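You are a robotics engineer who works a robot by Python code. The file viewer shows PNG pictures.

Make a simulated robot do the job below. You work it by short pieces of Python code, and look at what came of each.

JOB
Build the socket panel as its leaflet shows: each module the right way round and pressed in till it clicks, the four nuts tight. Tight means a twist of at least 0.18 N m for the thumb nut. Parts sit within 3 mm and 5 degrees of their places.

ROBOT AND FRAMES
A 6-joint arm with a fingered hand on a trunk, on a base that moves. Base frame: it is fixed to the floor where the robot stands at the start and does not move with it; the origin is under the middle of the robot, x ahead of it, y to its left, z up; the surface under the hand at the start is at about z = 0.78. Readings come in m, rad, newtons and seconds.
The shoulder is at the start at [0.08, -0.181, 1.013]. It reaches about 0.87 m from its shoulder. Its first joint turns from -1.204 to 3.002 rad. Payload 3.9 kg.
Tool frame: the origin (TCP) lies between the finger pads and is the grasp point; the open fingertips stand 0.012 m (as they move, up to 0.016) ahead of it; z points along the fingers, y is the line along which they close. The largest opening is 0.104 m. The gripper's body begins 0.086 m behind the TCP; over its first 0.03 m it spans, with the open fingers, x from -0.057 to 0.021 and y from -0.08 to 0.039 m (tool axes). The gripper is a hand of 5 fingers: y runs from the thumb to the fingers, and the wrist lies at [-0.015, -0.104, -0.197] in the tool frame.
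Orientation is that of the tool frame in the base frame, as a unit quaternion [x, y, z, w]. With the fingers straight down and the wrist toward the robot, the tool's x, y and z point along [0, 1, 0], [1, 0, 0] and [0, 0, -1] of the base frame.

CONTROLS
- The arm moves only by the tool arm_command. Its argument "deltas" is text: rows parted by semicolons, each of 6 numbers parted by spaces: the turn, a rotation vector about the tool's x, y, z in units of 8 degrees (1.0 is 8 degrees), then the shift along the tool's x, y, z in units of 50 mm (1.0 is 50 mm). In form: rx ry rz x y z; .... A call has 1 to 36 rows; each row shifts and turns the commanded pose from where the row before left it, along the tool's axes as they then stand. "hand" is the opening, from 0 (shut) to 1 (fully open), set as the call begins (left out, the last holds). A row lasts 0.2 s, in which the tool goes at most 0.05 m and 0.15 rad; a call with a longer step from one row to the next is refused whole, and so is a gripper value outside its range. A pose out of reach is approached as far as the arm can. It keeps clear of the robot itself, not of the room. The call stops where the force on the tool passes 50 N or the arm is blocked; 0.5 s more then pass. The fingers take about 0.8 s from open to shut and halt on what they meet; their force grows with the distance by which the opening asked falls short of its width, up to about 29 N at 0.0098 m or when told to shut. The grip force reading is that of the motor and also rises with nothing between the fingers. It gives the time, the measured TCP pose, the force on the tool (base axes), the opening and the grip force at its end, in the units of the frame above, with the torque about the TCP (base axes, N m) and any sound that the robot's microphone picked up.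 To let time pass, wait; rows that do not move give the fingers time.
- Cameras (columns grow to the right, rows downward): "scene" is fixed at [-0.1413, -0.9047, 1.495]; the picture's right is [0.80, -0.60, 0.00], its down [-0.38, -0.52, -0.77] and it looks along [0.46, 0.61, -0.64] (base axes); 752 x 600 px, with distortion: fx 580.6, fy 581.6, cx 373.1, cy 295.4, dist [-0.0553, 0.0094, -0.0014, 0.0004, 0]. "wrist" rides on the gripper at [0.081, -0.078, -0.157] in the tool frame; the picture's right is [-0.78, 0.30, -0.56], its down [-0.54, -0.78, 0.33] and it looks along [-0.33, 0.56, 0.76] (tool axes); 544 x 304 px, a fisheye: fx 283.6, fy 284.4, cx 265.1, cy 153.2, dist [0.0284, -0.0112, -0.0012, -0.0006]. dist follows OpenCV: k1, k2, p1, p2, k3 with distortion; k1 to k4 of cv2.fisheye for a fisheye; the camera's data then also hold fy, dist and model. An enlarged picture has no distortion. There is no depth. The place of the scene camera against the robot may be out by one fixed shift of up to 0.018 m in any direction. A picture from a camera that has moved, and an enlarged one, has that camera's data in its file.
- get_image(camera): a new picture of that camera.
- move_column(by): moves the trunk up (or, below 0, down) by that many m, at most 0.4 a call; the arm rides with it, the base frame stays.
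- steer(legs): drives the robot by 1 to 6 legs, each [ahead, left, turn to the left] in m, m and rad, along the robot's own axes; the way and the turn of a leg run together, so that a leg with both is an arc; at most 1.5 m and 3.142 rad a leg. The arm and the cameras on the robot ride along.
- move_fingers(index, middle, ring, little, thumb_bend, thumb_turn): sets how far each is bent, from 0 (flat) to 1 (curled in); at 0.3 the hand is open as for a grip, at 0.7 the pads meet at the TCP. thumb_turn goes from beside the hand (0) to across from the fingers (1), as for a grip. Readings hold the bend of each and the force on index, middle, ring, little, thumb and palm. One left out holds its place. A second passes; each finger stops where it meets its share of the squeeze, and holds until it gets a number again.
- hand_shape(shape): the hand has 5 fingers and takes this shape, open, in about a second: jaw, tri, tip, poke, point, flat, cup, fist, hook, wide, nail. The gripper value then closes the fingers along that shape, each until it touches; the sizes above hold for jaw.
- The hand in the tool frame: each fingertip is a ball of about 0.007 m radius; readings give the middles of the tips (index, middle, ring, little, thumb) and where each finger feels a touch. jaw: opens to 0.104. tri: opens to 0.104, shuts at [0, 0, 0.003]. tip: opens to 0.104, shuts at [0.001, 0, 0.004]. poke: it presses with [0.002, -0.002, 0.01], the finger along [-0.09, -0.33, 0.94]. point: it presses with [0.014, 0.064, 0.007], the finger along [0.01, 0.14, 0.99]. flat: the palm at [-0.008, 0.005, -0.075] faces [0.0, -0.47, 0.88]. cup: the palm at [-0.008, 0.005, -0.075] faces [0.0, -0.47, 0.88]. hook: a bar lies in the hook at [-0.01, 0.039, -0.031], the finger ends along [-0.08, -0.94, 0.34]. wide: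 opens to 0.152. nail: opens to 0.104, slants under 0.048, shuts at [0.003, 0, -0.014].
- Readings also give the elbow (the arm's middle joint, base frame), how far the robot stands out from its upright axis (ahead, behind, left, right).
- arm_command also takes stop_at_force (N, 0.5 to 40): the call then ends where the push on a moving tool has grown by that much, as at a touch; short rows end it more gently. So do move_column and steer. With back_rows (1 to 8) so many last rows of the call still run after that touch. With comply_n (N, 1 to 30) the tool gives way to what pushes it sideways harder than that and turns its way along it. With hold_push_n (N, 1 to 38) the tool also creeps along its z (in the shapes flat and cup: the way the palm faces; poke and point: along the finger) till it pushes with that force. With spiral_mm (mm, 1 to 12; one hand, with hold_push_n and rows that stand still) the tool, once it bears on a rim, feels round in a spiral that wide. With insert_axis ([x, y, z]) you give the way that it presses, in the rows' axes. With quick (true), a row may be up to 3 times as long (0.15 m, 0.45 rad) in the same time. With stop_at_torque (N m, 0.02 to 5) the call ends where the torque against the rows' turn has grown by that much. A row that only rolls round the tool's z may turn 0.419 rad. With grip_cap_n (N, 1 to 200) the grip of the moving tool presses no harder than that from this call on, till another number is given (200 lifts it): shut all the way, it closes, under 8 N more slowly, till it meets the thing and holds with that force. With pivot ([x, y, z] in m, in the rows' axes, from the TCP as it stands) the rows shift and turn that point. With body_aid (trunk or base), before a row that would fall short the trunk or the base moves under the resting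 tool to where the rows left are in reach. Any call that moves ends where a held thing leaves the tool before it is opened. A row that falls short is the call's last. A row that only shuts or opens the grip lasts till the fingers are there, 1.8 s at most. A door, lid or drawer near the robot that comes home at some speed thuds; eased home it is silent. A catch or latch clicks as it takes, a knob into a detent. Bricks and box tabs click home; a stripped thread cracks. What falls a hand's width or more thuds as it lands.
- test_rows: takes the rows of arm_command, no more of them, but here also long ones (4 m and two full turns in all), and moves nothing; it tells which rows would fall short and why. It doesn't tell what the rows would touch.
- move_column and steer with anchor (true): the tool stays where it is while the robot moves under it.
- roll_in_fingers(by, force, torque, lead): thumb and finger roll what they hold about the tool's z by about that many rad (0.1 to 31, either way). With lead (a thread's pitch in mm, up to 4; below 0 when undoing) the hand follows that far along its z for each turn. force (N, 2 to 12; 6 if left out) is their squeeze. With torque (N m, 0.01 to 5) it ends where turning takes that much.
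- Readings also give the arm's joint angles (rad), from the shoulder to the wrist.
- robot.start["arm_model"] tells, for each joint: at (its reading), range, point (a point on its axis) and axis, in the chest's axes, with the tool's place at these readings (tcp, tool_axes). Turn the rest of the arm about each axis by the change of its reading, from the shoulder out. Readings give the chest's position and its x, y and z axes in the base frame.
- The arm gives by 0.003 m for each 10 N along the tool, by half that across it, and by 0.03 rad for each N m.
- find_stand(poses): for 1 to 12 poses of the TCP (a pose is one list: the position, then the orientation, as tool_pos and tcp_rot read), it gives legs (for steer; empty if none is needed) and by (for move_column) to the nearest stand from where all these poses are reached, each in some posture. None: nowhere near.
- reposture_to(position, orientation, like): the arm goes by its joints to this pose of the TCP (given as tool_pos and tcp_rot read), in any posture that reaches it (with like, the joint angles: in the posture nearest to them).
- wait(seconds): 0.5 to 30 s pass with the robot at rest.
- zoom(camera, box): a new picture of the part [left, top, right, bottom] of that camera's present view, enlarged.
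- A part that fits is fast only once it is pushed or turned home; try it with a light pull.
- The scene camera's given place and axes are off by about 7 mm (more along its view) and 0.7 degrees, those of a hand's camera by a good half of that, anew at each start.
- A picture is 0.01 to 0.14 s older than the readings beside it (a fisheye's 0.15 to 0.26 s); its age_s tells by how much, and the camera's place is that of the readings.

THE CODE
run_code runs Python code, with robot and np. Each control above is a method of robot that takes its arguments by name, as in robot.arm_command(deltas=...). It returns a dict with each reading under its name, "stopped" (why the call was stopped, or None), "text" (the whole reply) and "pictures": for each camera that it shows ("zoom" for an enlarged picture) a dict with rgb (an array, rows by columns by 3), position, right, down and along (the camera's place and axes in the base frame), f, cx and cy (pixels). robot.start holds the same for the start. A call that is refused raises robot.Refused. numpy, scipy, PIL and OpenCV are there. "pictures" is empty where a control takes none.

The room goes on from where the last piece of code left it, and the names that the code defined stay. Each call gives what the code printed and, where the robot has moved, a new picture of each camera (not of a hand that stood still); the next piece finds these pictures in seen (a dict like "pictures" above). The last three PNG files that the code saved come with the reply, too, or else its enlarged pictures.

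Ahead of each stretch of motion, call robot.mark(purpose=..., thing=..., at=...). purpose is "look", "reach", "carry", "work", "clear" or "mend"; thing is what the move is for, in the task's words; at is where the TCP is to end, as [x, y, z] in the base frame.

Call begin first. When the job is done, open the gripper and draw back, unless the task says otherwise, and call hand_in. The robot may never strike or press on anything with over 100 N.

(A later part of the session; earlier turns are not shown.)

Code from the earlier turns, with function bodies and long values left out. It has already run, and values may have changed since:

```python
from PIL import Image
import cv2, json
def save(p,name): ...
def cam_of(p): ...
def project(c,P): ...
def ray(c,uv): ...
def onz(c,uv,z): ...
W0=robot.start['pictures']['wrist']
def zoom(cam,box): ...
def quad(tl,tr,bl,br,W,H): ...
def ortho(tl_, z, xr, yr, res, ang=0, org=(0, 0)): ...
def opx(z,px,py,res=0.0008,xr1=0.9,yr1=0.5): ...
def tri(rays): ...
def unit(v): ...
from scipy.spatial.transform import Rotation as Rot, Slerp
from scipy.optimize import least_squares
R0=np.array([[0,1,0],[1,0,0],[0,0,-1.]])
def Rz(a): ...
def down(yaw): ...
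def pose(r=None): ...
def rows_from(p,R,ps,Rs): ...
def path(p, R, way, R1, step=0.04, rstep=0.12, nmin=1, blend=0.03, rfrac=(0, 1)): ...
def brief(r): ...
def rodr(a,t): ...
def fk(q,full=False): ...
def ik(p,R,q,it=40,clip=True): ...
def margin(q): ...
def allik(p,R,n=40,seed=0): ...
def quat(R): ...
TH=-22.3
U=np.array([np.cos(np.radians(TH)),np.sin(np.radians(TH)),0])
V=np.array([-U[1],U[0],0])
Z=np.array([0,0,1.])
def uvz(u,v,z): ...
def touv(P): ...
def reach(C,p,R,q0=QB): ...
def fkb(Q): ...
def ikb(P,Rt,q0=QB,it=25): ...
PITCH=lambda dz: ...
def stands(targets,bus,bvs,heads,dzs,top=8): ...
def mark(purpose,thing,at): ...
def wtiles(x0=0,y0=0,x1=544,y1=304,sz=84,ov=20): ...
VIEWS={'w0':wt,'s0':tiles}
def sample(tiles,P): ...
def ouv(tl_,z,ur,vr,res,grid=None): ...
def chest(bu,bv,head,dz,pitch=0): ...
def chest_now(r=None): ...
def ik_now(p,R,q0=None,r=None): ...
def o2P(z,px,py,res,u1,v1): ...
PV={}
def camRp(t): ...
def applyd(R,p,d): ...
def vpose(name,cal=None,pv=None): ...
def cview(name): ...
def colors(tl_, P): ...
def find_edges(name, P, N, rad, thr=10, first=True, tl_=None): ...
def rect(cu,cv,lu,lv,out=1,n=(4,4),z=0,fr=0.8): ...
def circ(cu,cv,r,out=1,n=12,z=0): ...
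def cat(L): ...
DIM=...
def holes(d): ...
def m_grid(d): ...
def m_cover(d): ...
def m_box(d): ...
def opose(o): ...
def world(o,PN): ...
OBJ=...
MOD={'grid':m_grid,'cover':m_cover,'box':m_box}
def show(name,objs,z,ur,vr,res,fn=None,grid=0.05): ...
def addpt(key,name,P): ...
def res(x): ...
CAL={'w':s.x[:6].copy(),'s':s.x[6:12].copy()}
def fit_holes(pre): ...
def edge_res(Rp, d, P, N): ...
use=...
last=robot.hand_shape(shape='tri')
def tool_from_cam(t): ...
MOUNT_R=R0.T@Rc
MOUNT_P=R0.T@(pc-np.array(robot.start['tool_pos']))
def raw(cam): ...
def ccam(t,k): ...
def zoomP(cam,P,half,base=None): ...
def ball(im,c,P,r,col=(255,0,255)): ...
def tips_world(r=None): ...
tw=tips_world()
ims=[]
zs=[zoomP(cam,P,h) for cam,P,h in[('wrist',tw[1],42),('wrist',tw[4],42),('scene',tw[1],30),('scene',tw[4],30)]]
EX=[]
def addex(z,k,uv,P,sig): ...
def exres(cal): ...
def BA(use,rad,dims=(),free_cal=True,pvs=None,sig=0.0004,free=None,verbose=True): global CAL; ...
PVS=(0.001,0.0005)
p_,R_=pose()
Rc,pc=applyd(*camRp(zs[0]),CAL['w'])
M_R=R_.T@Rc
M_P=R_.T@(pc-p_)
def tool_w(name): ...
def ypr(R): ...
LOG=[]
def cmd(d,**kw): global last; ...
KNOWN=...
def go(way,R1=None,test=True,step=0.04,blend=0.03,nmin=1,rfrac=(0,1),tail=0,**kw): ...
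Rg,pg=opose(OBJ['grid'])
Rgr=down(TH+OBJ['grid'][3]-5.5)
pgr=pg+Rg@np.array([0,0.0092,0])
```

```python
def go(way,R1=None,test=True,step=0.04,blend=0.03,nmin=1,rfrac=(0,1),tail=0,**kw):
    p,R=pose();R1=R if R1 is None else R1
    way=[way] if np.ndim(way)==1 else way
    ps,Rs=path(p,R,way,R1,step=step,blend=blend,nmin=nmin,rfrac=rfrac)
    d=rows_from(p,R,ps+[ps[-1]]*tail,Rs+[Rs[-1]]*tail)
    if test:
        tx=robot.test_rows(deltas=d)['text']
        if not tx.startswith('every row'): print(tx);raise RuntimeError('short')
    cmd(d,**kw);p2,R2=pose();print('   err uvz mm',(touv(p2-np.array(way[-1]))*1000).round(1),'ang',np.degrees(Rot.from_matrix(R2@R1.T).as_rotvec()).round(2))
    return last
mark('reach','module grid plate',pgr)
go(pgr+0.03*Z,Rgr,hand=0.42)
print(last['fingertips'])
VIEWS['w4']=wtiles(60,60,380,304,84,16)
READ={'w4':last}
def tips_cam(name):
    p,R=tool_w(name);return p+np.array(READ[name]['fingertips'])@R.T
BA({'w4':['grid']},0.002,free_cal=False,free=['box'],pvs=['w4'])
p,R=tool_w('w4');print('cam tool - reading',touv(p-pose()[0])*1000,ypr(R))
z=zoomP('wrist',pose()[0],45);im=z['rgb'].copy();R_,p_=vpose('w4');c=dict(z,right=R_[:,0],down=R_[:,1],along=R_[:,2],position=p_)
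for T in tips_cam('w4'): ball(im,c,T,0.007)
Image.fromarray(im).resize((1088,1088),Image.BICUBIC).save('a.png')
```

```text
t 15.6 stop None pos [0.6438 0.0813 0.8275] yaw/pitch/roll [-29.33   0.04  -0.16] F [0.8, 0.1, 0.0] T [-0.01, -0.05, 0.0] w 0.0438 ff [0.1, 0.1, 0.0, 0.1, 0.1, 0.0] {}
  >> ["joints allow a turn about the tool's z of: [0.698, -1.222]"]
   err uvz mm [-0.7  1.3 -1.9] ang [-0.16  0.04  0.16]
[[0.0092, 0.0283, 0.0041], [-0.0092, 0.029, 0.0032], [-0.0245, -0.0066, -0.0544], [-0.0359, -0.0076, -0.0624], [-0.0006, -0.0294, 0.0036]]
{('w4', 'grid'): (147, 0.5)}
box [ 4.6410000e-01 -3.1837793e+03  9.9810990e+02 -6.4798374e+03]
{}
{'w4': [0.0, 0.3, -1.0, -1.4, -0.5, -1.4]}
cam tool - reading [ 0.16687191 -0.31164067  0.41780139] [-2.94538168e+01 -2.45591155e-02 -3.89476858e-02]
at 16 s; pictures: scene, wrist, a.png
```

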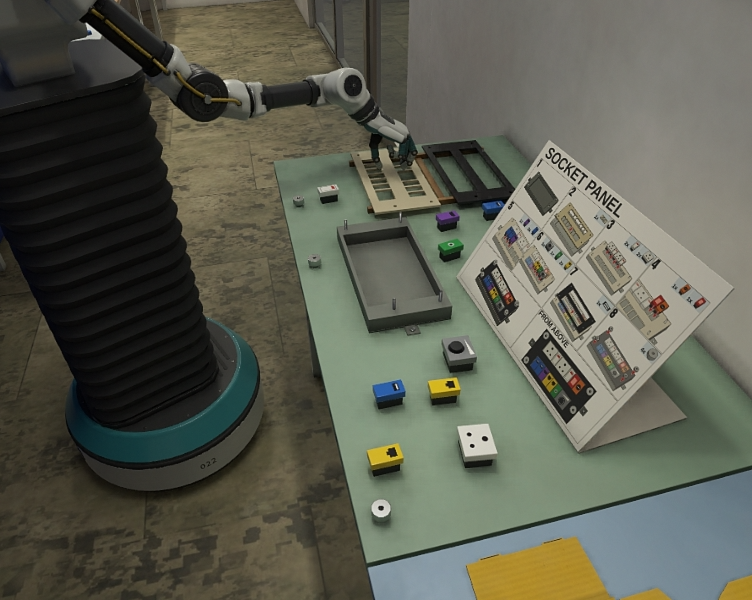

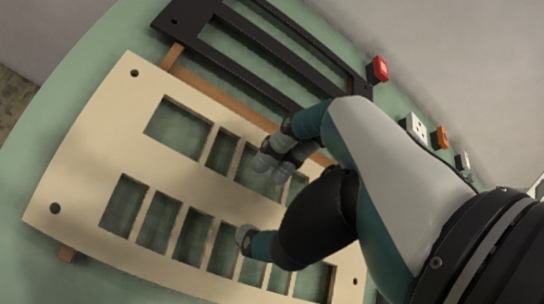

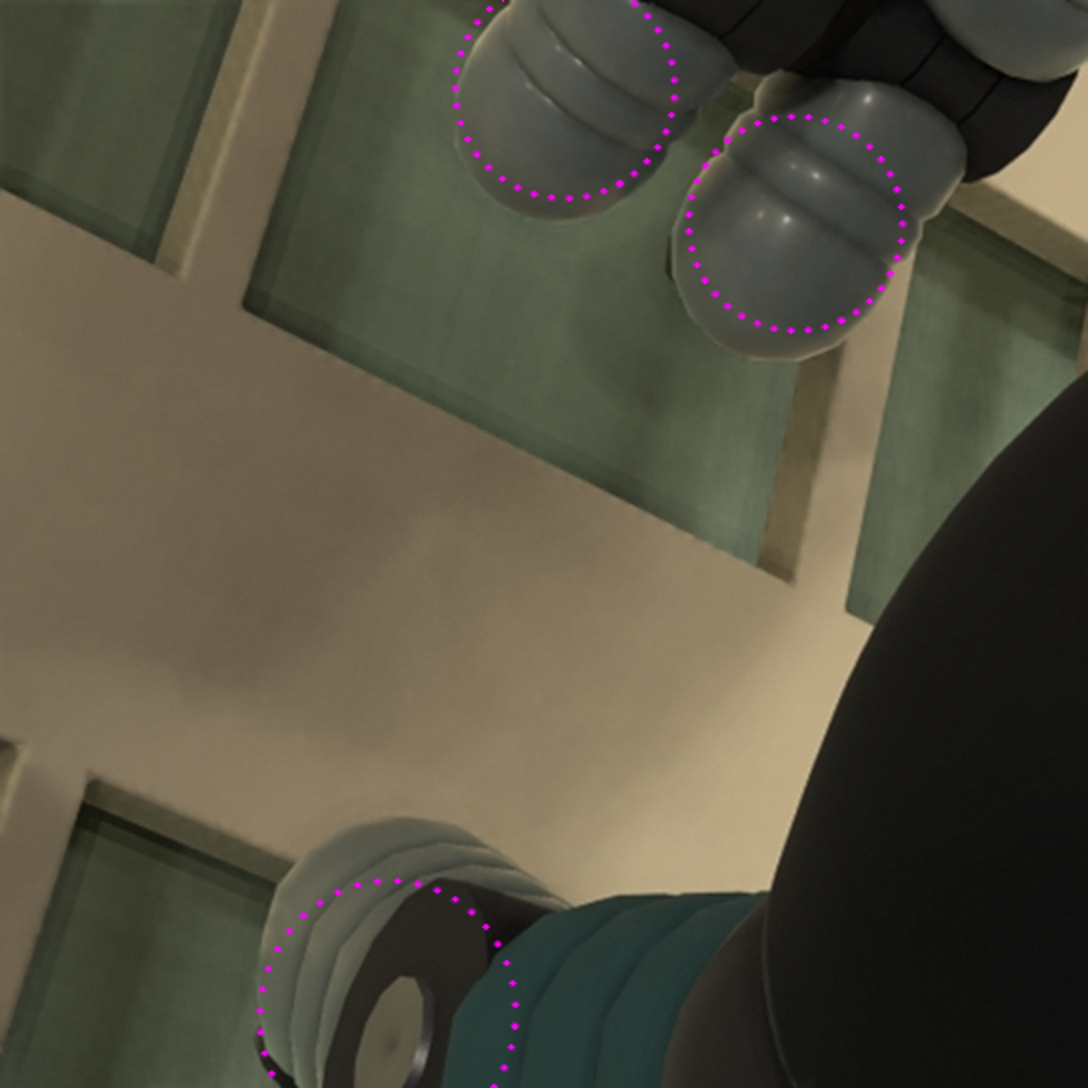

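```python
OBJ['box']=np.array([0.4641,-0.0359,0.8111,-0.4761])
VIEWS['w4']+=[zoom('wrist',b) for b in([340,40,420,120],[390,100,470,180],[430,130,510,210],[464,150,544,230])]
Image.fromarray(np.hstack([t['rgb'] for t in VIEWS['w4'][-3:]])).save('a.png')
def goff(name):  # world (camera) minus reading
    p,R=tool_w(name);p2,R2=pose(READ[name]);return p-p2,R@R2.T
Rg,pg=opose(OBJ['grid']);Rgr=down(TH+OBJ['grid'][3]-7.3);pgr=pg+Rg@np.array([0,0.0086,0.0005])
dp,dR=goff('w4')
go(pgr-dp,dR.T@Rgr,step=0.01,stop_at_force=4)
VIEWS['w5']=wtiles(90,90,320,304,84,16);READ['w5']=last
def locate(name,objs,rad=0.002,sig=0.0004,pr=(0.002,0.002),verbose=True):
    # refine this view's pose against objects of known place
    for rd in (rad,0.0012):
        tl_=cview(name);obs=[]
        for k in objs:
            P,N=world(OBJ[k],MOD[k](DIM));g,d,off=find_edges(name,P,N,rd,tl_=tl_);obs.append((d[g],P[g],N[g]))
        d,P,N=[np.concatenate(a) for a in zip(*obs)]
        def f(x,raw_=False):
            r=edge_res(vpose(name,None,{name:x}),d,P,N)/sig
            return r if raw_ else np.r_[np.sign(r)*np.sqrt(np.log1p(r*r)),2*x[:3]/pr[0],2*x[3:]/pr[1]]
        PV[name]=least_squares(f,PV.get(name,np.zeros(6)),x_scale=1e-3).x
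    if verbose: print('locate',name,len(d),np.median(np.abs(f(PV[name],True))).round(2),(PV[name]*1000).round(1))
locate('w5',['grid'])
print(((tips_cam('w5')-pg)@Rg*1000).round(1))
```

```text
t 17.2 stop None pos [0.6434 0.0782 0.8007] yaw/pitch/roll [-31.33  -0.16  -0.04] F [-0.4, 0.2, -0.1] T [0.01, 0.03, 0.04] w 0.0439 ff [0.1, 0.0, 0.0, 0.0, 0.0, 0.1] {}
  >> ["joints allow a turn about the tool's z of: [0.524, -1.047]"]
   err uvz mm [ 0.3 -1.5  1.2] ang [ 0.07 -0.22 -0.16]
locate w5 92 0.58 [ 0.1 -1.1 -3.7  1.2 -0.4 -3. ]
[[ 29.6  13.9  -0.8]
 [ 28.   -4.5   0.1]
 [ -9.3 -15.2  57.7]
 [-11.8 -26.4  65.7]
 [-29.7  12.2   0.6]]
at 17 s; pictures: scene, wrist, a.png
```

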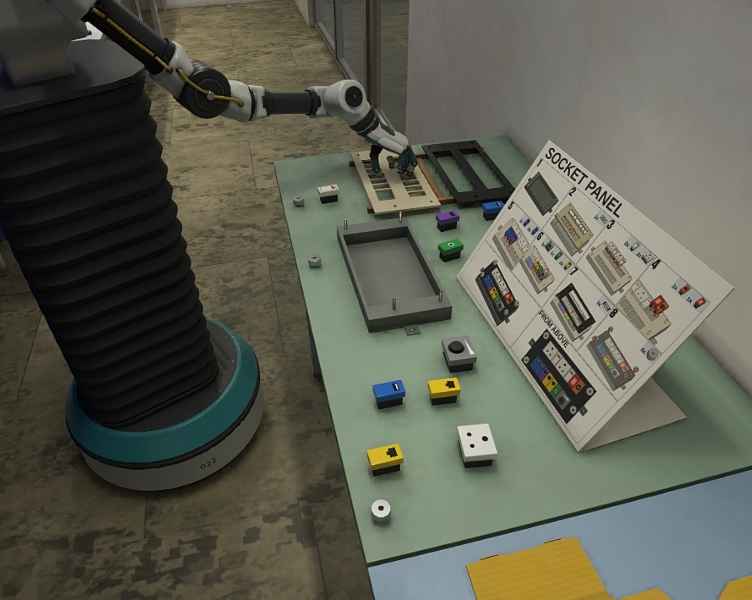

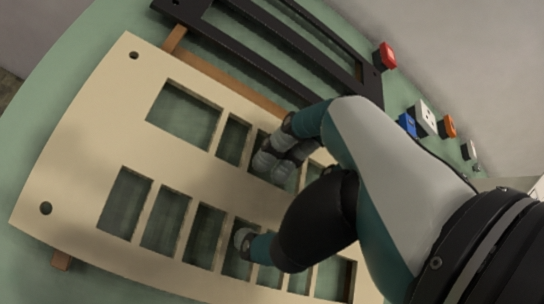

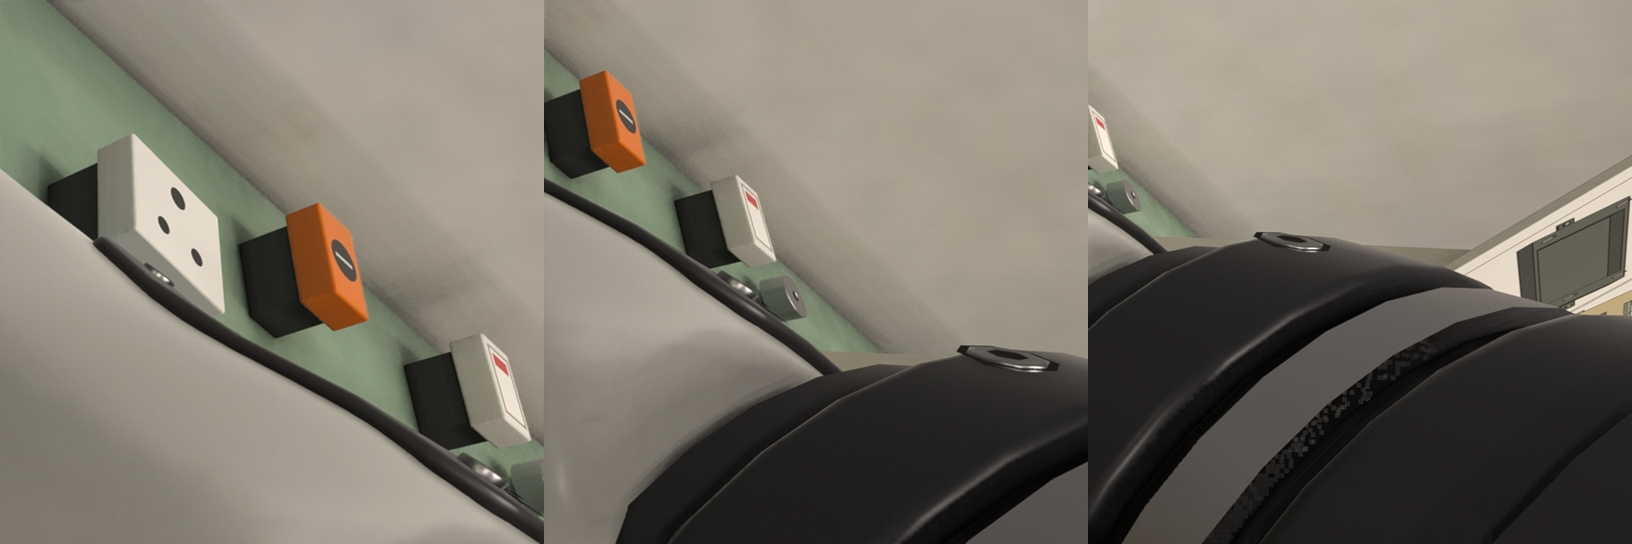

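```python
VIEWS['w5']=wtiles(10,20,380,304,84,16)+[zoom('wrist',b) for b in([340,30,420,110],[390,90,470,170],[430,120,510,200])]
for n in['w3','w4','w5']:
    locate(n,['grid','cover'])
    p,R=tool_w(n);print(n,((p-pg)@Rg*1000).round(1),ypr(R).round(2),'reading',((pose(READ[n])[0]-pg)@Rg*1000).round(1) if n in READ else ((np.array([0.6251,0.062,0.9503])-pg)@Rg*1000).round(1))
print(((tips_cam('w5')-pg)@Rg*1000).round(1))
show('w5',['grid'],0.7994,(0.48,0.66),(0.2,0.47),0.0002,'o1.png')
```

```text
locate w3 288 0.23 [-0.1  0.1 -0.  -0.7 -0.6  1.1]
w3 [ -9.2 -14.3 149.8] [-24.08   0.05   0.09] reading [-10.  -14.8 150.9]
locate w4 186 0.44 [ 0.3  1.4 -1.4 -1.7 -0.5 -1.6]
w4 [-0.6 10.3 28.6] [-29.45  -0.03  -0.11] reading [-0.7 10.5 28.1]
locate w5 195 0.63 [ 0.1 -0.8 -4.3  1.1 -0.4 -2.9]
w5 [0.4 8.3 3.2] [-31.2   -0.09  -0.07] reading [0.2 7.5 1.3]
[[ 29.7  13.9  -0.9]
 [ 28.1  -4.5   0. ]
 [ -9.3 -15.2  57.6]
 [-11.7 -26.4  65.6]
 [-29.7  12.2   0.5]]
at 17 s; pictures: o1.png
```

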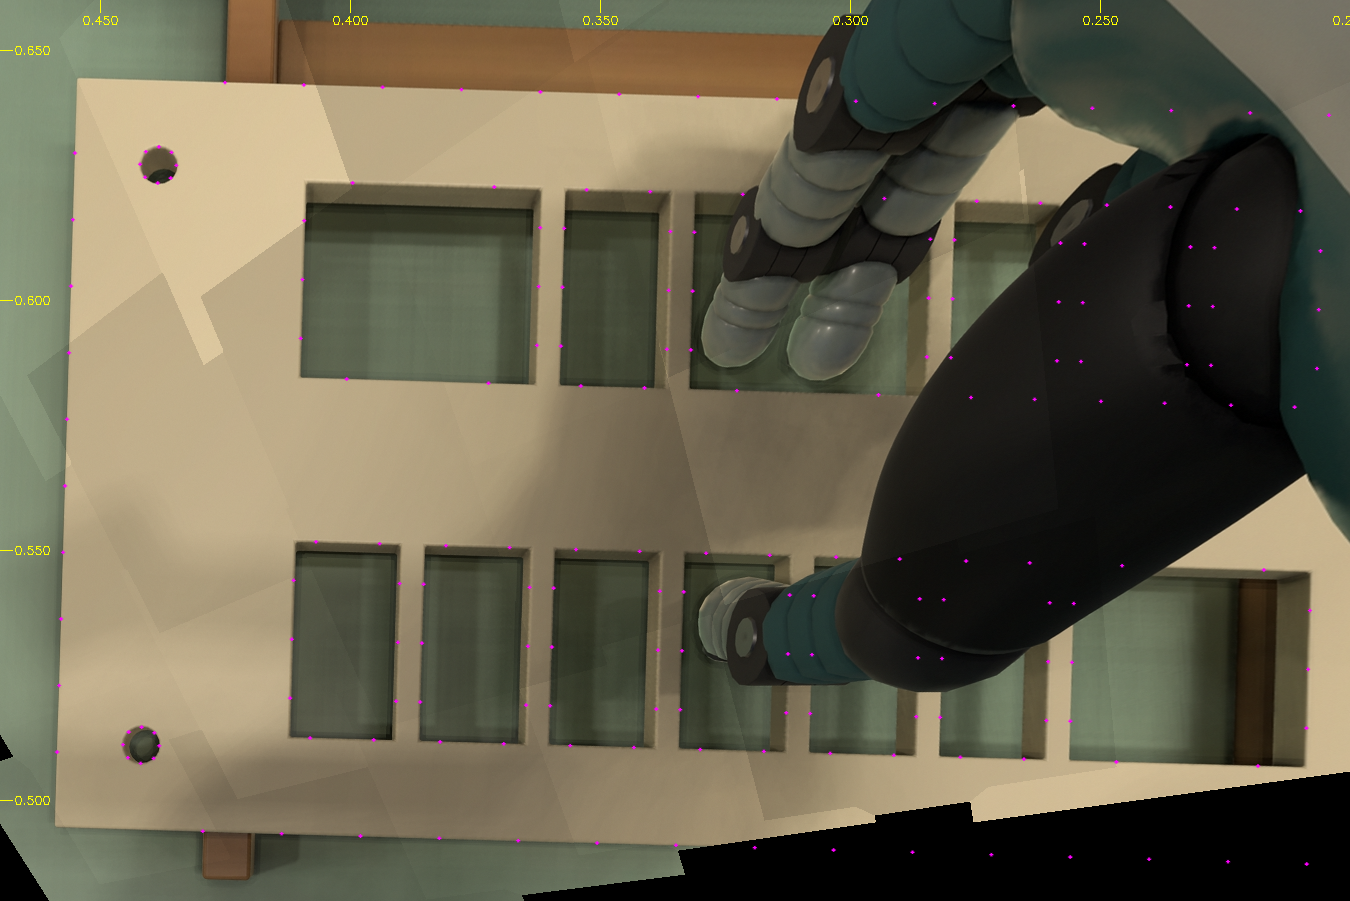

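```python
go(pose()[0]-0.0035*Z)
cmd('0 0 0 0 0 0',hand=0.0,grip_cap_n=22)
print(last['text'])
```

```text
t 17.8 stop None pos [0.6447 0.0783 0.7969] yaw/pitch/roll [-31.33  -0.06  -0.1 ] F [-0.2, -0.7, -0.4] T [0.03, 0.01, 0.0] w 0.0439 ff [0.1, 0.1, 0.0, 0.0, 0.0, 0.0] {}
  >> ["joints allow a turn about the tool's z of: [0.524, -1.047]"]
   err uvz mm [ 1.2  0.6 -0.3] ang [-0.06  0.1  -0.  ]
t 18.9 stop None pos [0.6446 0.0782 0.797 ] yaw/pitch/roll [-31.33  -0.06  -0.1 ] F [0.0, -0.3, -1.0] T [-0.03, -0.03, 0.0] w 0.03 ff [4.4, 4.9, 0.1, 0.0, 9.5, 0.0] {}
  >> ['mean force: [0.12, 0.2, 0.12]', 'touch: [[0.008, 0.0149, 0.0037], [-0.0089, 0.0169, 0.0051], -, -, [0.0011, -0.0165, 0.0031]]', "joints allow a turn about the tool's z of: [0.524, -1.047]"]
time_s: 18.9
tool_pos: [0.6446, 0.0782, 0.797]
tcp_rot: [0.872, 0.49, 0.0, 0.001]
wrist_force: [0.0, -0.3, -1.0]
mean force: [0.12, 0.2, 0.12]
torque: [-0.03, -0.03, 0.0]
width: 0.03
finger_force: 22.0
shape: tri
bend: [0.6, 0.59, 0.96, 0.97, 0.58, 1.0]
finger forces: [4.4, 4.9, 0.1, 0.0, 9.5, 0.0]
fingertips: [[0.0093, 0.0198, 0.0044], [-0.0086, 0.0222, 0.0041], [-0.0252, -0.0065, -0.0571], [-0.0369, -0.0078, -0.0633], [0.0005, -0.0235, 0.0033]]
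touch: [[0.008, 0.0149, 0.0037], [-0.0089, 0.0169, 0.0051], -, -, [0.0011, -0.0165, 0.0031]]
joint angles: [0.586, 0.047, 0.0, 0.747, -0.391, -0.794, 0.733]
elbow: [0.2541, 0.1892, 1.0691]
joints allow a turn about the tool's z of: [0.524, -1.047]
trunk travel left (down, up): [-0.434, 0.023]
robot x, y, heading: [0.034, 0.3837, -0.001]
stands out: [0.659, 0.284, 0.284, 0.374]
chest position: [0.0083, 0.3819, 1.3308]
chest axes: [[1.0, 0.0034, -0.0034], [-0.0034, 1.0, 0.0022], [0.0034, -0.0022, 1.0]]
at 19 s; pictures: scene, wrist
```

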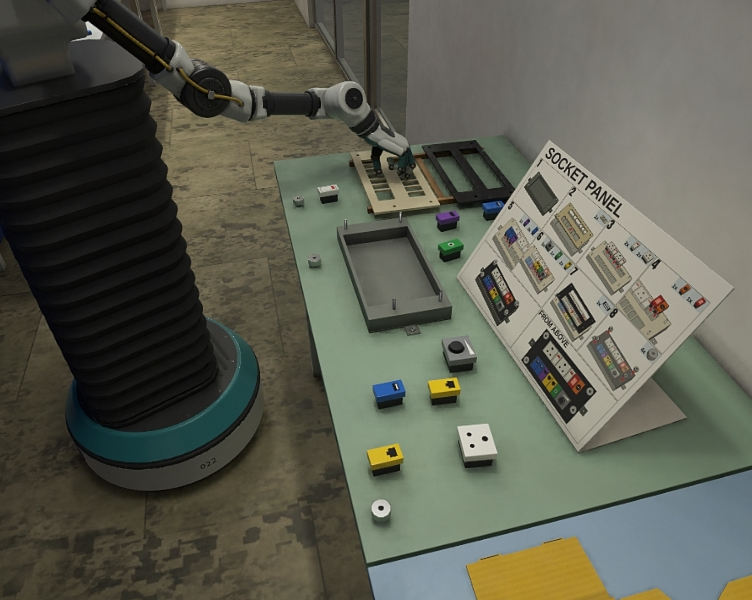

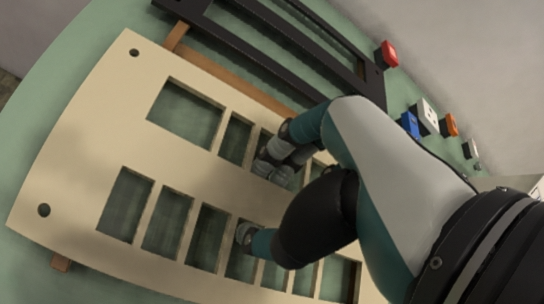

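```python
def opose(o):
    R=Rz(TH+o[3])
    if len(o)>4: R=R@Rot.from_euler('xy',o[4:6],degrees=True).as_matrix()
    return R,uvz(*o[:3])
def oparam(R,p):
    e=Rot.from_matrix(Rz(-TH)@R).as_euler('ZYX',degrees=True);return np.r_[touv(p),e[0],e[2],e[1]]
def fitobj(names,k,rads=(0.002,0.0012),sig=0.0004,prior=None,verbose=True):
    names=[names] if isinstance(names,str) else names
    for rd in rads:
        obs=[]
        for n in names:
            P,N=world(OBJ[k],MOD[k](DIM));g,d,off=find_edges(n,P,N,rd);obs.append((vpose(n),g,d[g],sig*(0.6 if n[0]=='s' else 1)))
        PN=MOD[k](DIM);x0=OBJ[k].copy()
        def f(x,raw_=False):
            P,N=world(x,PN);r=np.concatenate([edge_res(vp,d,P[g],N[g])/s_ for vp,g,d,s_ in obs])
            if raw_: return r
            r=np.sign(r)*np.sqrt(np.log1p(r*r))
            return r if prior is None else np.r_[r,(x-prior[0])/prior[1]]
        OBJ[k]=least_squares(f,x0,x_scale=np.r_[[1e-3]*3,[.3]*(len(x0)-3)]).x
    r=f(OBJ[k],True)
    if verbose: print('fit',k,OBJ[k].round(4),'n',len(r),'of',len(PN[0])*len(names),'med',np.median(np.abs(r)).round(2))
    return np.median(np.abs(r))
NV=[5]
def snap(box=(10,20,380,304),extra=()):
    NV[0]+=1;n='w%d'%NV[0];VIEWS[n]=wtiles(*box,84,16)+[zoom('wrist',b) for b in extra];READ[n]=last;return n
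def snap_s(boxes):
    NV[0]+=1;n='s%d'%NV[0];VIEWS[n]=[zoom('scene',[x,y,x+125,y+100]) for x,y in boxes];return n
def in_tool(n,k):
    p,R=tool_w(n);Ro,po=opose(OBJ[k]);return R.T@Ro,R.T@(po-p)
def from_tool(n,H):
    p,R=tool_w(n);return oparam(R@H[0],p+R@H[1])
n=snap();OBJ['grid']=np.r_[OBJ['grid'][:4],0,0];fitobj(n,'grid',(0.003,0.0015));H=in_tool(n,'grid');print(H[1])
mark('carry','module grid plate',uvz(0.464,-0.027,0.815))
go(pose()[0]+0.06*Z-0.01*U-0.01*V,step=0.02)
print(last['fingertips'])
n=snap();OBJ['grid']=from_tool(n,H);fitobj(n,'grid',(0.003,0.002,0.0012));H=in_tool(n,'grid');print(H[1])
show(n,['grid'],OBJ['grid'][2],(0.46,0.66),(0.15,0.47),0.00025,'o1.png')
```

```text
fit grid [ 0.5676  0.3089  0.7983 -1.5612  0.0137 -0.0278] n 135 of 214 med 0.73
[-0.00872247 -0.00067344 -0.00172815]
t 20.8 stop None pos [0.6319 0.0726 0.8572] yaw/pitch/roll [-31.18  -0.16  -0.04] F [0.4, 0.0, -1.6] T [0.0, -0.02, -0.02] w 0.0257 ff [11.1, 9.8, 0.1, 0.0, 20.9, 0.0] {}
  >> ['touch: [[0.0086, 0.0156, 0.0025], [-0.009, 0.0168, 0.0043], -, -, [0.0012, -0.017, 0.0033]]', "joints allow a turn about the tool's z of: [1.047, -1.396]"]
   err uvz mm [ 0.4 -0.   0.2] ang [ 0.06 -0.1   0.16]
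[[0.0089, 0.0191, 0.0042], [-0.0086, 0.0213, 0.0039], [-0.0254, -0.004, -0.0666], [-0.0362, -0.0041, -0.0709], [0.0004, -0.022, 0.0034]]
fit grid [ 0.557   0.2979  0.8589 -2.4316  4.052  -1.1235] n 140 of 214 med 0.78
[-0.00872672 -0.00020407 -0.0012775 ]
at 21 s; pictures: scene, wrist, o1.png
```

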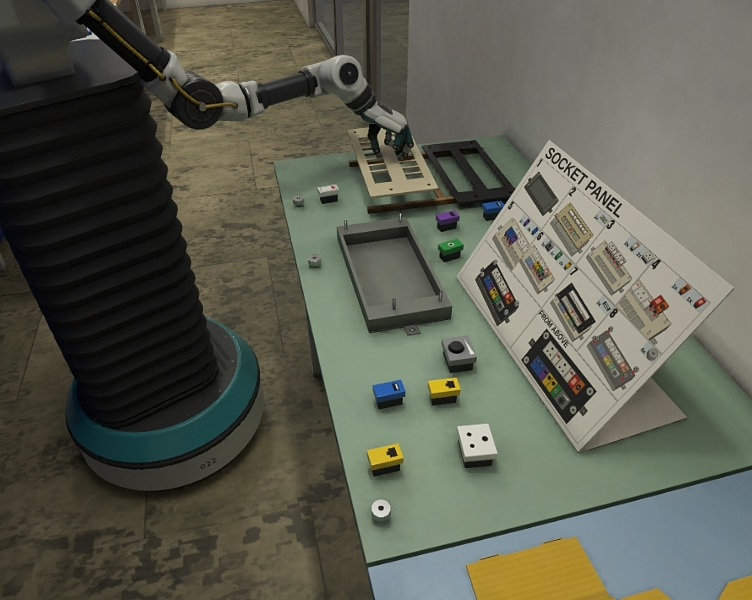

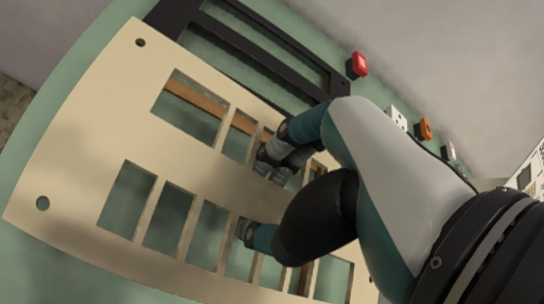

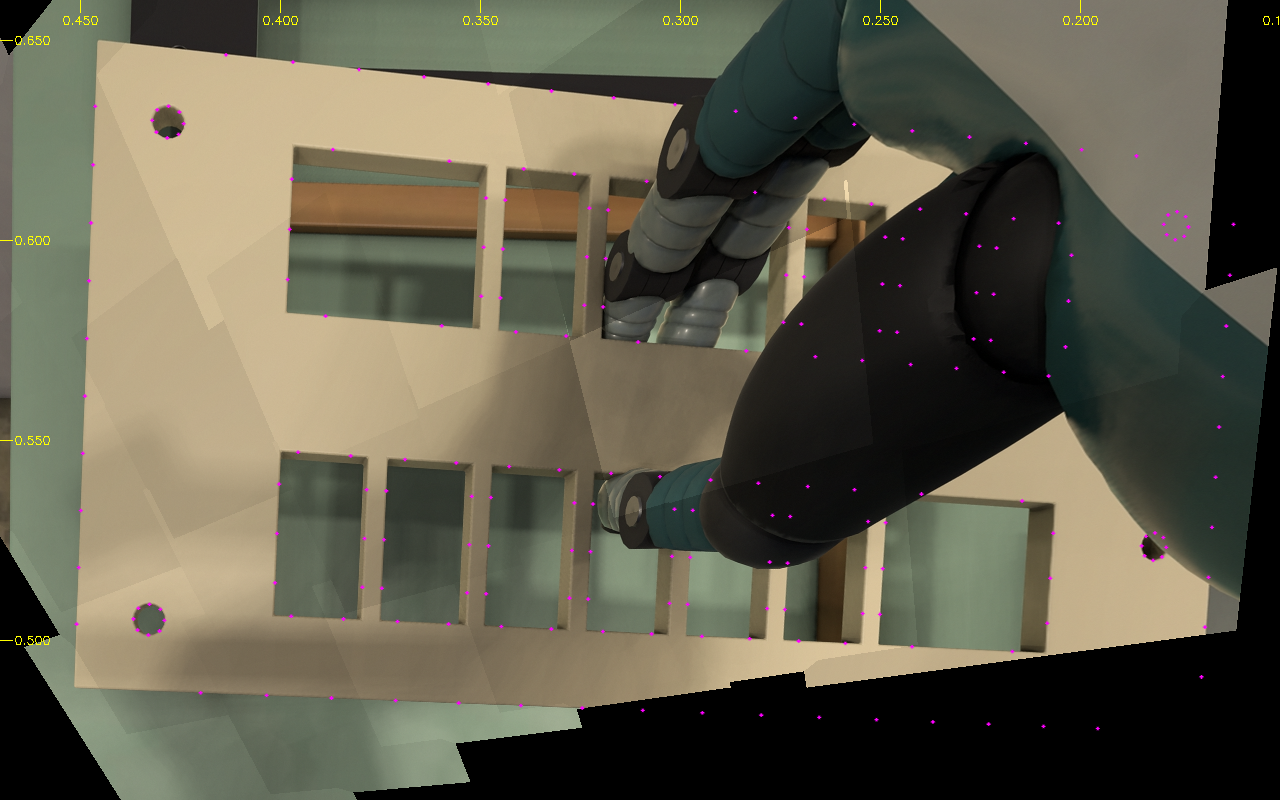

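```python
def crop(name,P,half=0.02,res=0.0001,marks=()):
    # view-aligned patch around P
    tl_=cview(name);c=tl_[0]['position'];d=unit(P-c);a=unit(np.cross(d,Z));b=np.cross(d,a)
    s=np.arange(-half,half,res);X,Y=np.meshgrid(s,s);im=sample(tl_,P+X[...,None]*a+Y[...,None]*b).copy()
    for M in marks:
        M=c+(M-c)*((P-c)@d)/((M-c)@d);x=((M-P)@a+half)/res;y=((M-P)@b+half)/res
        cv2.circle(im,(int(x*8),int(y*8)),12,(255,0,255),-1,cv2.LINE_AA,3)
    return im
Rb,pb=opose(OBJ['box']);ST=[pb+Rb@np.array([a,b,0]) for a,b in holes(DIM)]
rows_=[np.hstack([crop(n,S+0.012*Z,0.02,0.00011,[S+h*Z for h in(0,0.005,0.01,0.015,0.02,0.025,0.03)]) for S in ST]) for n in['s1','w0','w1']]
Image.fromarray(np.vstack(rows_)).save('a.png')
```

```text
at 21 s; pictures: a.png
```

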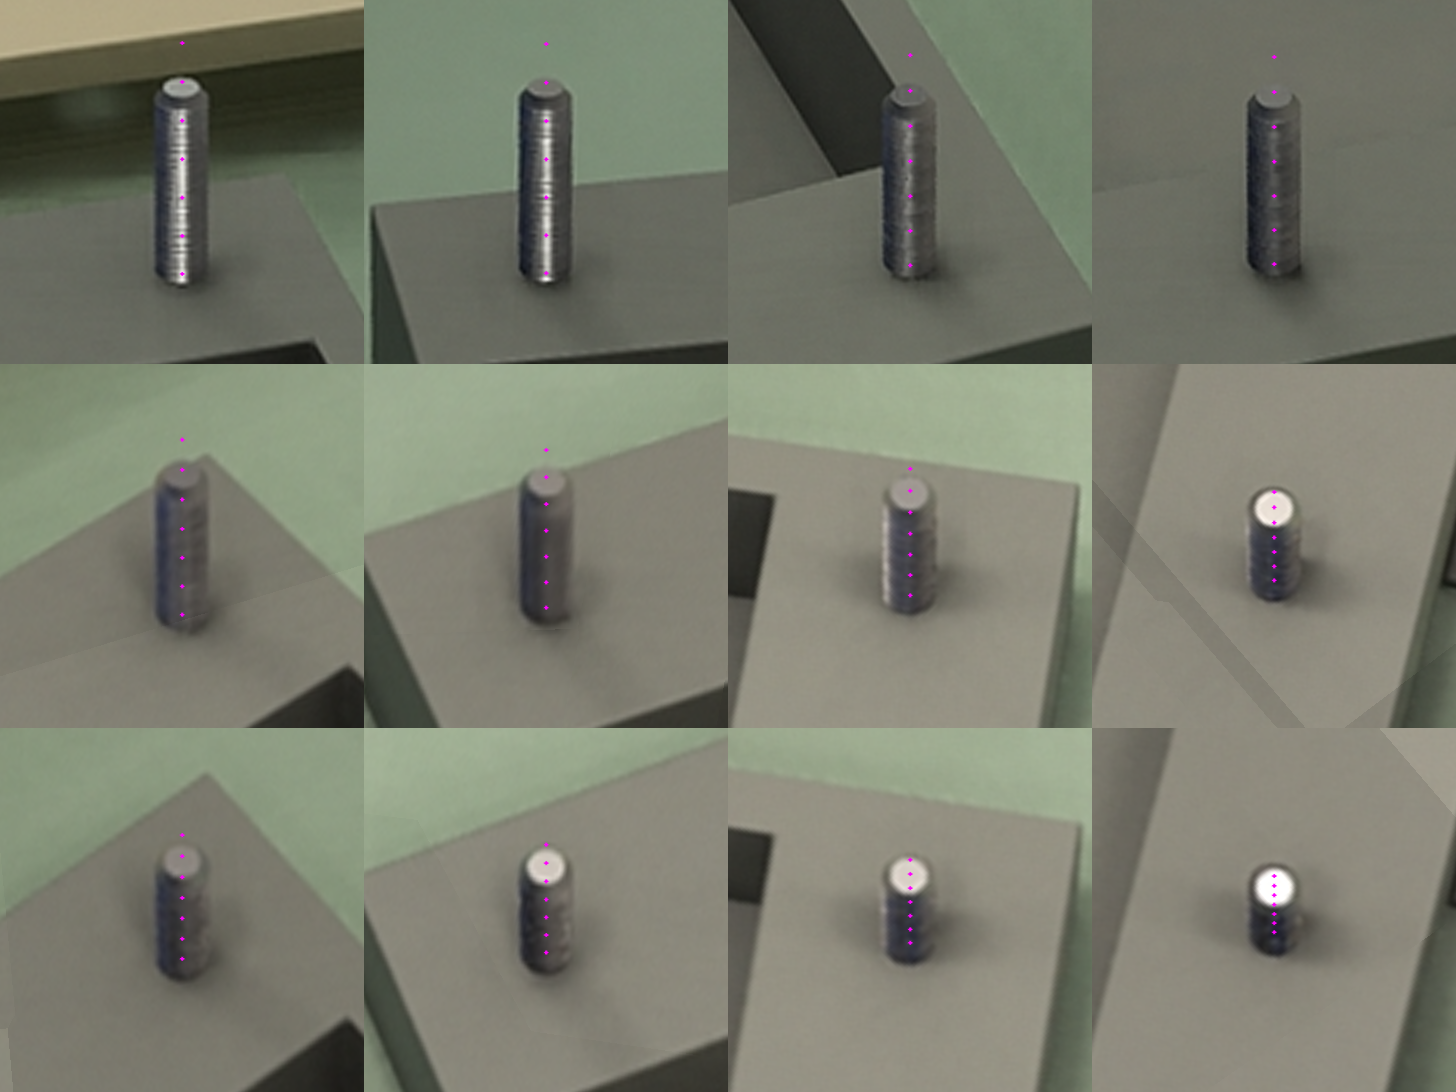

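```python
def tool_for(Ro,po,H):
    R=Ro@H[0].T;return po-R@H[1],R
Rb,pb=opose(OBJ['box'])
pt,Rt=tool_for(Rb,pb+0.041*Z,H);print(touv(pt),ypr(Rt))
p0=pose()[0]
mark('carry','module grid plate',pt-0.036*Z)
go([p0+0.03*Z-0.03*V-0.01*U,pt+0.035*Z+0.04*V,pt],Rt,step=0.03,blend=0.04,rfrac=(0,0.6))
print(last['fingertips'])
n=snap();OBJ['grid']=from_tool(n,H);fitobj(n,'grid',(0.004,0.002,0.0012));H=in_tool(n,'grid');print(H[1])
ns=snap_s([(325,190),(330,260),(360,220)])
show(n,['grid','box'],OBJ['grid'][2],(0.36,0.58),(-0.19,0.14),0.00025,'o1.png')
show(ns,['grid','box'],OBJ['grid'][2],(0.34,0.58),(-0.24,0.14),0.00027,'o2.png')
```

```text
[ 0.46535374 -0.02737596  0.85020314] [-29.32848177   2.42067826  -3.3207015 ]
t 24.9 stop None pos [ 0.4188 -0.2012  0.8516] yaw/pitch/roll [-29.62   2.58  -3.09] F [-0.2, 0.3, -1.1] T [0.01, 0.0, 0.03] w 0.0257 ff [11.0, 9.7, 0.1, 0.1, 20.8, 0.0] {}
  >> ['touch: [[0.0092, 0.0158, 0.0012], [-0.0089, 0.0173, 0.0038], -, -, [0.0019, -0.0173, 0.0038]]', "joints allow a turn about the tool's z of: [2.094, -1.396]"]
   err uvz mm [-1.5  0.1  1.4] ang [ 0.22  0.14 -0.3 ]
[[0.0089, 0.0191, 0.0042], [-0.0086, 0.0213, 0.0039], [-0.0254, -0.004, -0.0666], [-0.0362, -0.0041, -0.0709], [0.0012, -0.0219, 0.0035]]
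fit grid [ 0.4653 -0.0353  0.8522 -2.6172  2.885  -1.1846] n 150 of 214 med 0.72
[-0.00856955 -0.00041999 -0.00092822]
at 25 s; pictures: scene, wrist, o1.png, o2.png
```

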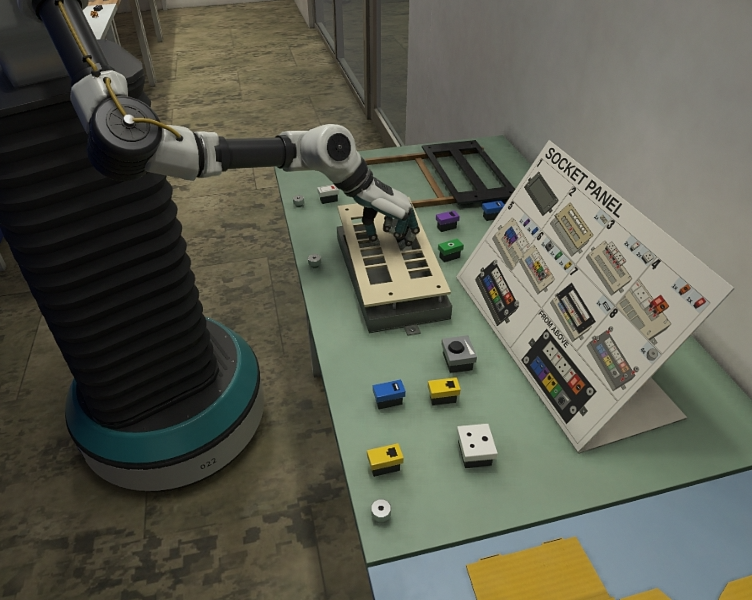

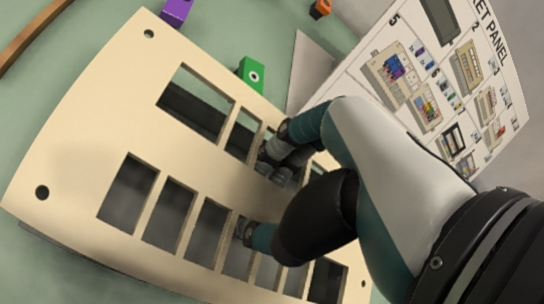

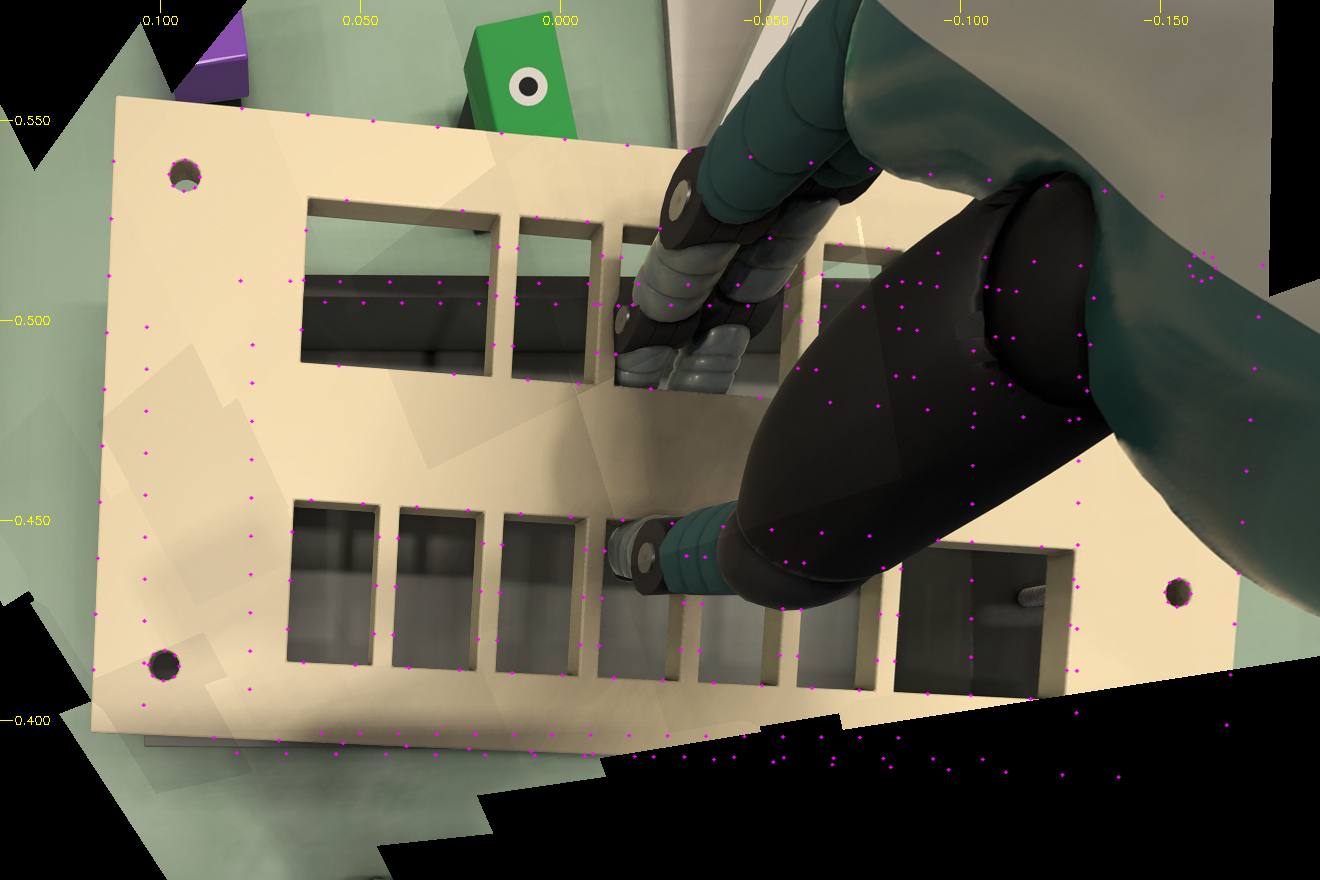

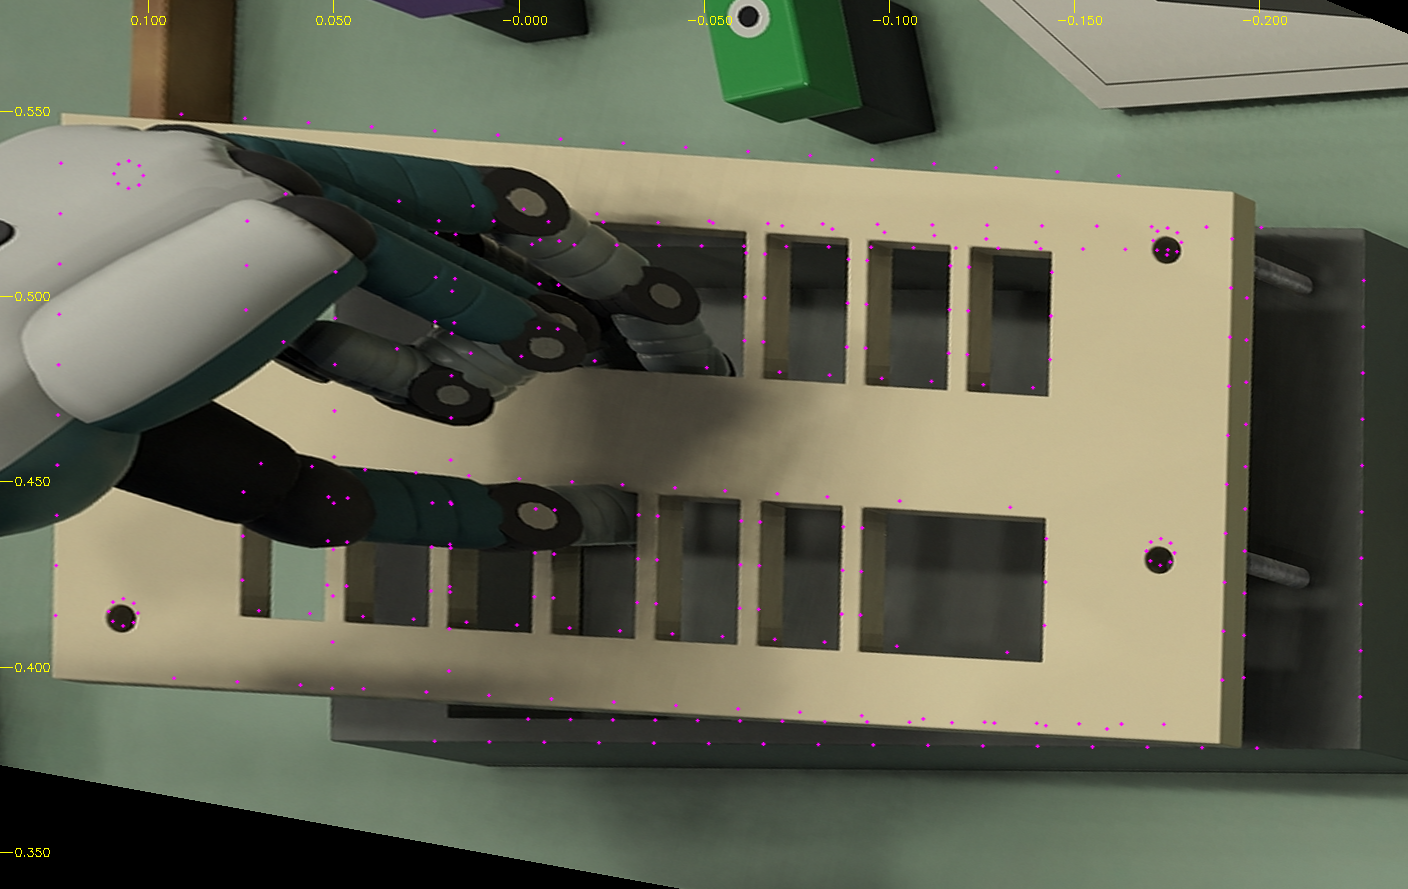

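```python
def joint(nw,ns,k,fixed=(),rads=(0.003,0.0015,0.001),sig=0.0004,pr=(0.002,0.0015),verbose=True):
    # object pose from scene and wrist, with the wrist view's pose free within its noise
    for rd in rads:
        obs=[]
        for n in [nw]+([ns] if ns else []):
            P,N=world(OBJ[k],MOD[k](DIM));g,d,off=find_edges(n,P,N,rd);obs.append((n,g,d[g],None))
        for kk in fixed:
            P,N=world(OBJ[kk],MOD[kk](DIM));g,d,off=find_edges(nw,P,N,rd);obs.append((nw,g,d[g],(P,N)))
        PN=MOD[k](DIM);m=len(OBJ[k])
        def f(x,raw_=False):
            PNw=world(x[:m],PN);r=[]
            for n,g,d,fx in obs:
                P,N=fx or PNw;r.append(edge_res(vpose(n,None,{nw:x[m:]}),d,P[g],N[g])/(sig*(0.4 if n[0]=='s' else 1.5)))
            if raw_: return r
            r=np.concatenate(r);return np.r_[np.sign(r)*np.sqrt(np.log1p(r*r)),2*x[m:m+3]/pr[0],2*x[m+3:]/pr[1]]
        x=least_squares(f,np.r_[OBJ[k],PV.get(nw,np.zeros(6))],x_scale=np.r_[[1e-3]*3,[.3]*(m-3),[1e-3]*6]).x
        OBJ[k]=x[:m];PV[nw]=x[m:]
    if verbose: print('joint',k,OBJ[k].round(4),[(len(r),np.median(np.abs(r)).round(2)) for r in f(x,True)],(PV[nw]*1000).round(1))
ns=snap_s([(325,190),(330,260),(360,220)])
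joint(n,ns,'grid');H=in_tool(n,'grid')
Rg,pg=opose(OBJ['grid'])
print([((pg+Rg@np.array([a,b,-0.005])-S)@Rb*1000).round(1) for (a,b),S in zip(holes(DIM),ST)])
show(ns,['grid','box'],OBJ['grid'][2],(0.34,0.58),(-0.24,0.14),0.00027,'o2.png')
print(last['time_s'])
```

```text
joint grid [ 0.4633 -0.035   0.8522 -2.7192  2.9157 -1.1278] [(149, np.float64(0.47)), (173, np.float64(0.2))] [-1.5 -0.3  1.1 -0.6  1.2 -1. ]
[array([ 4.2, -1.4, 43.9]), array([ 4.4,  3.2, 41.6]), array([-5.7, -0.8, 30.5]), array([-5.7,  2.5, 28.9])]
24.9
at 25 s; pictures: o2.png
```

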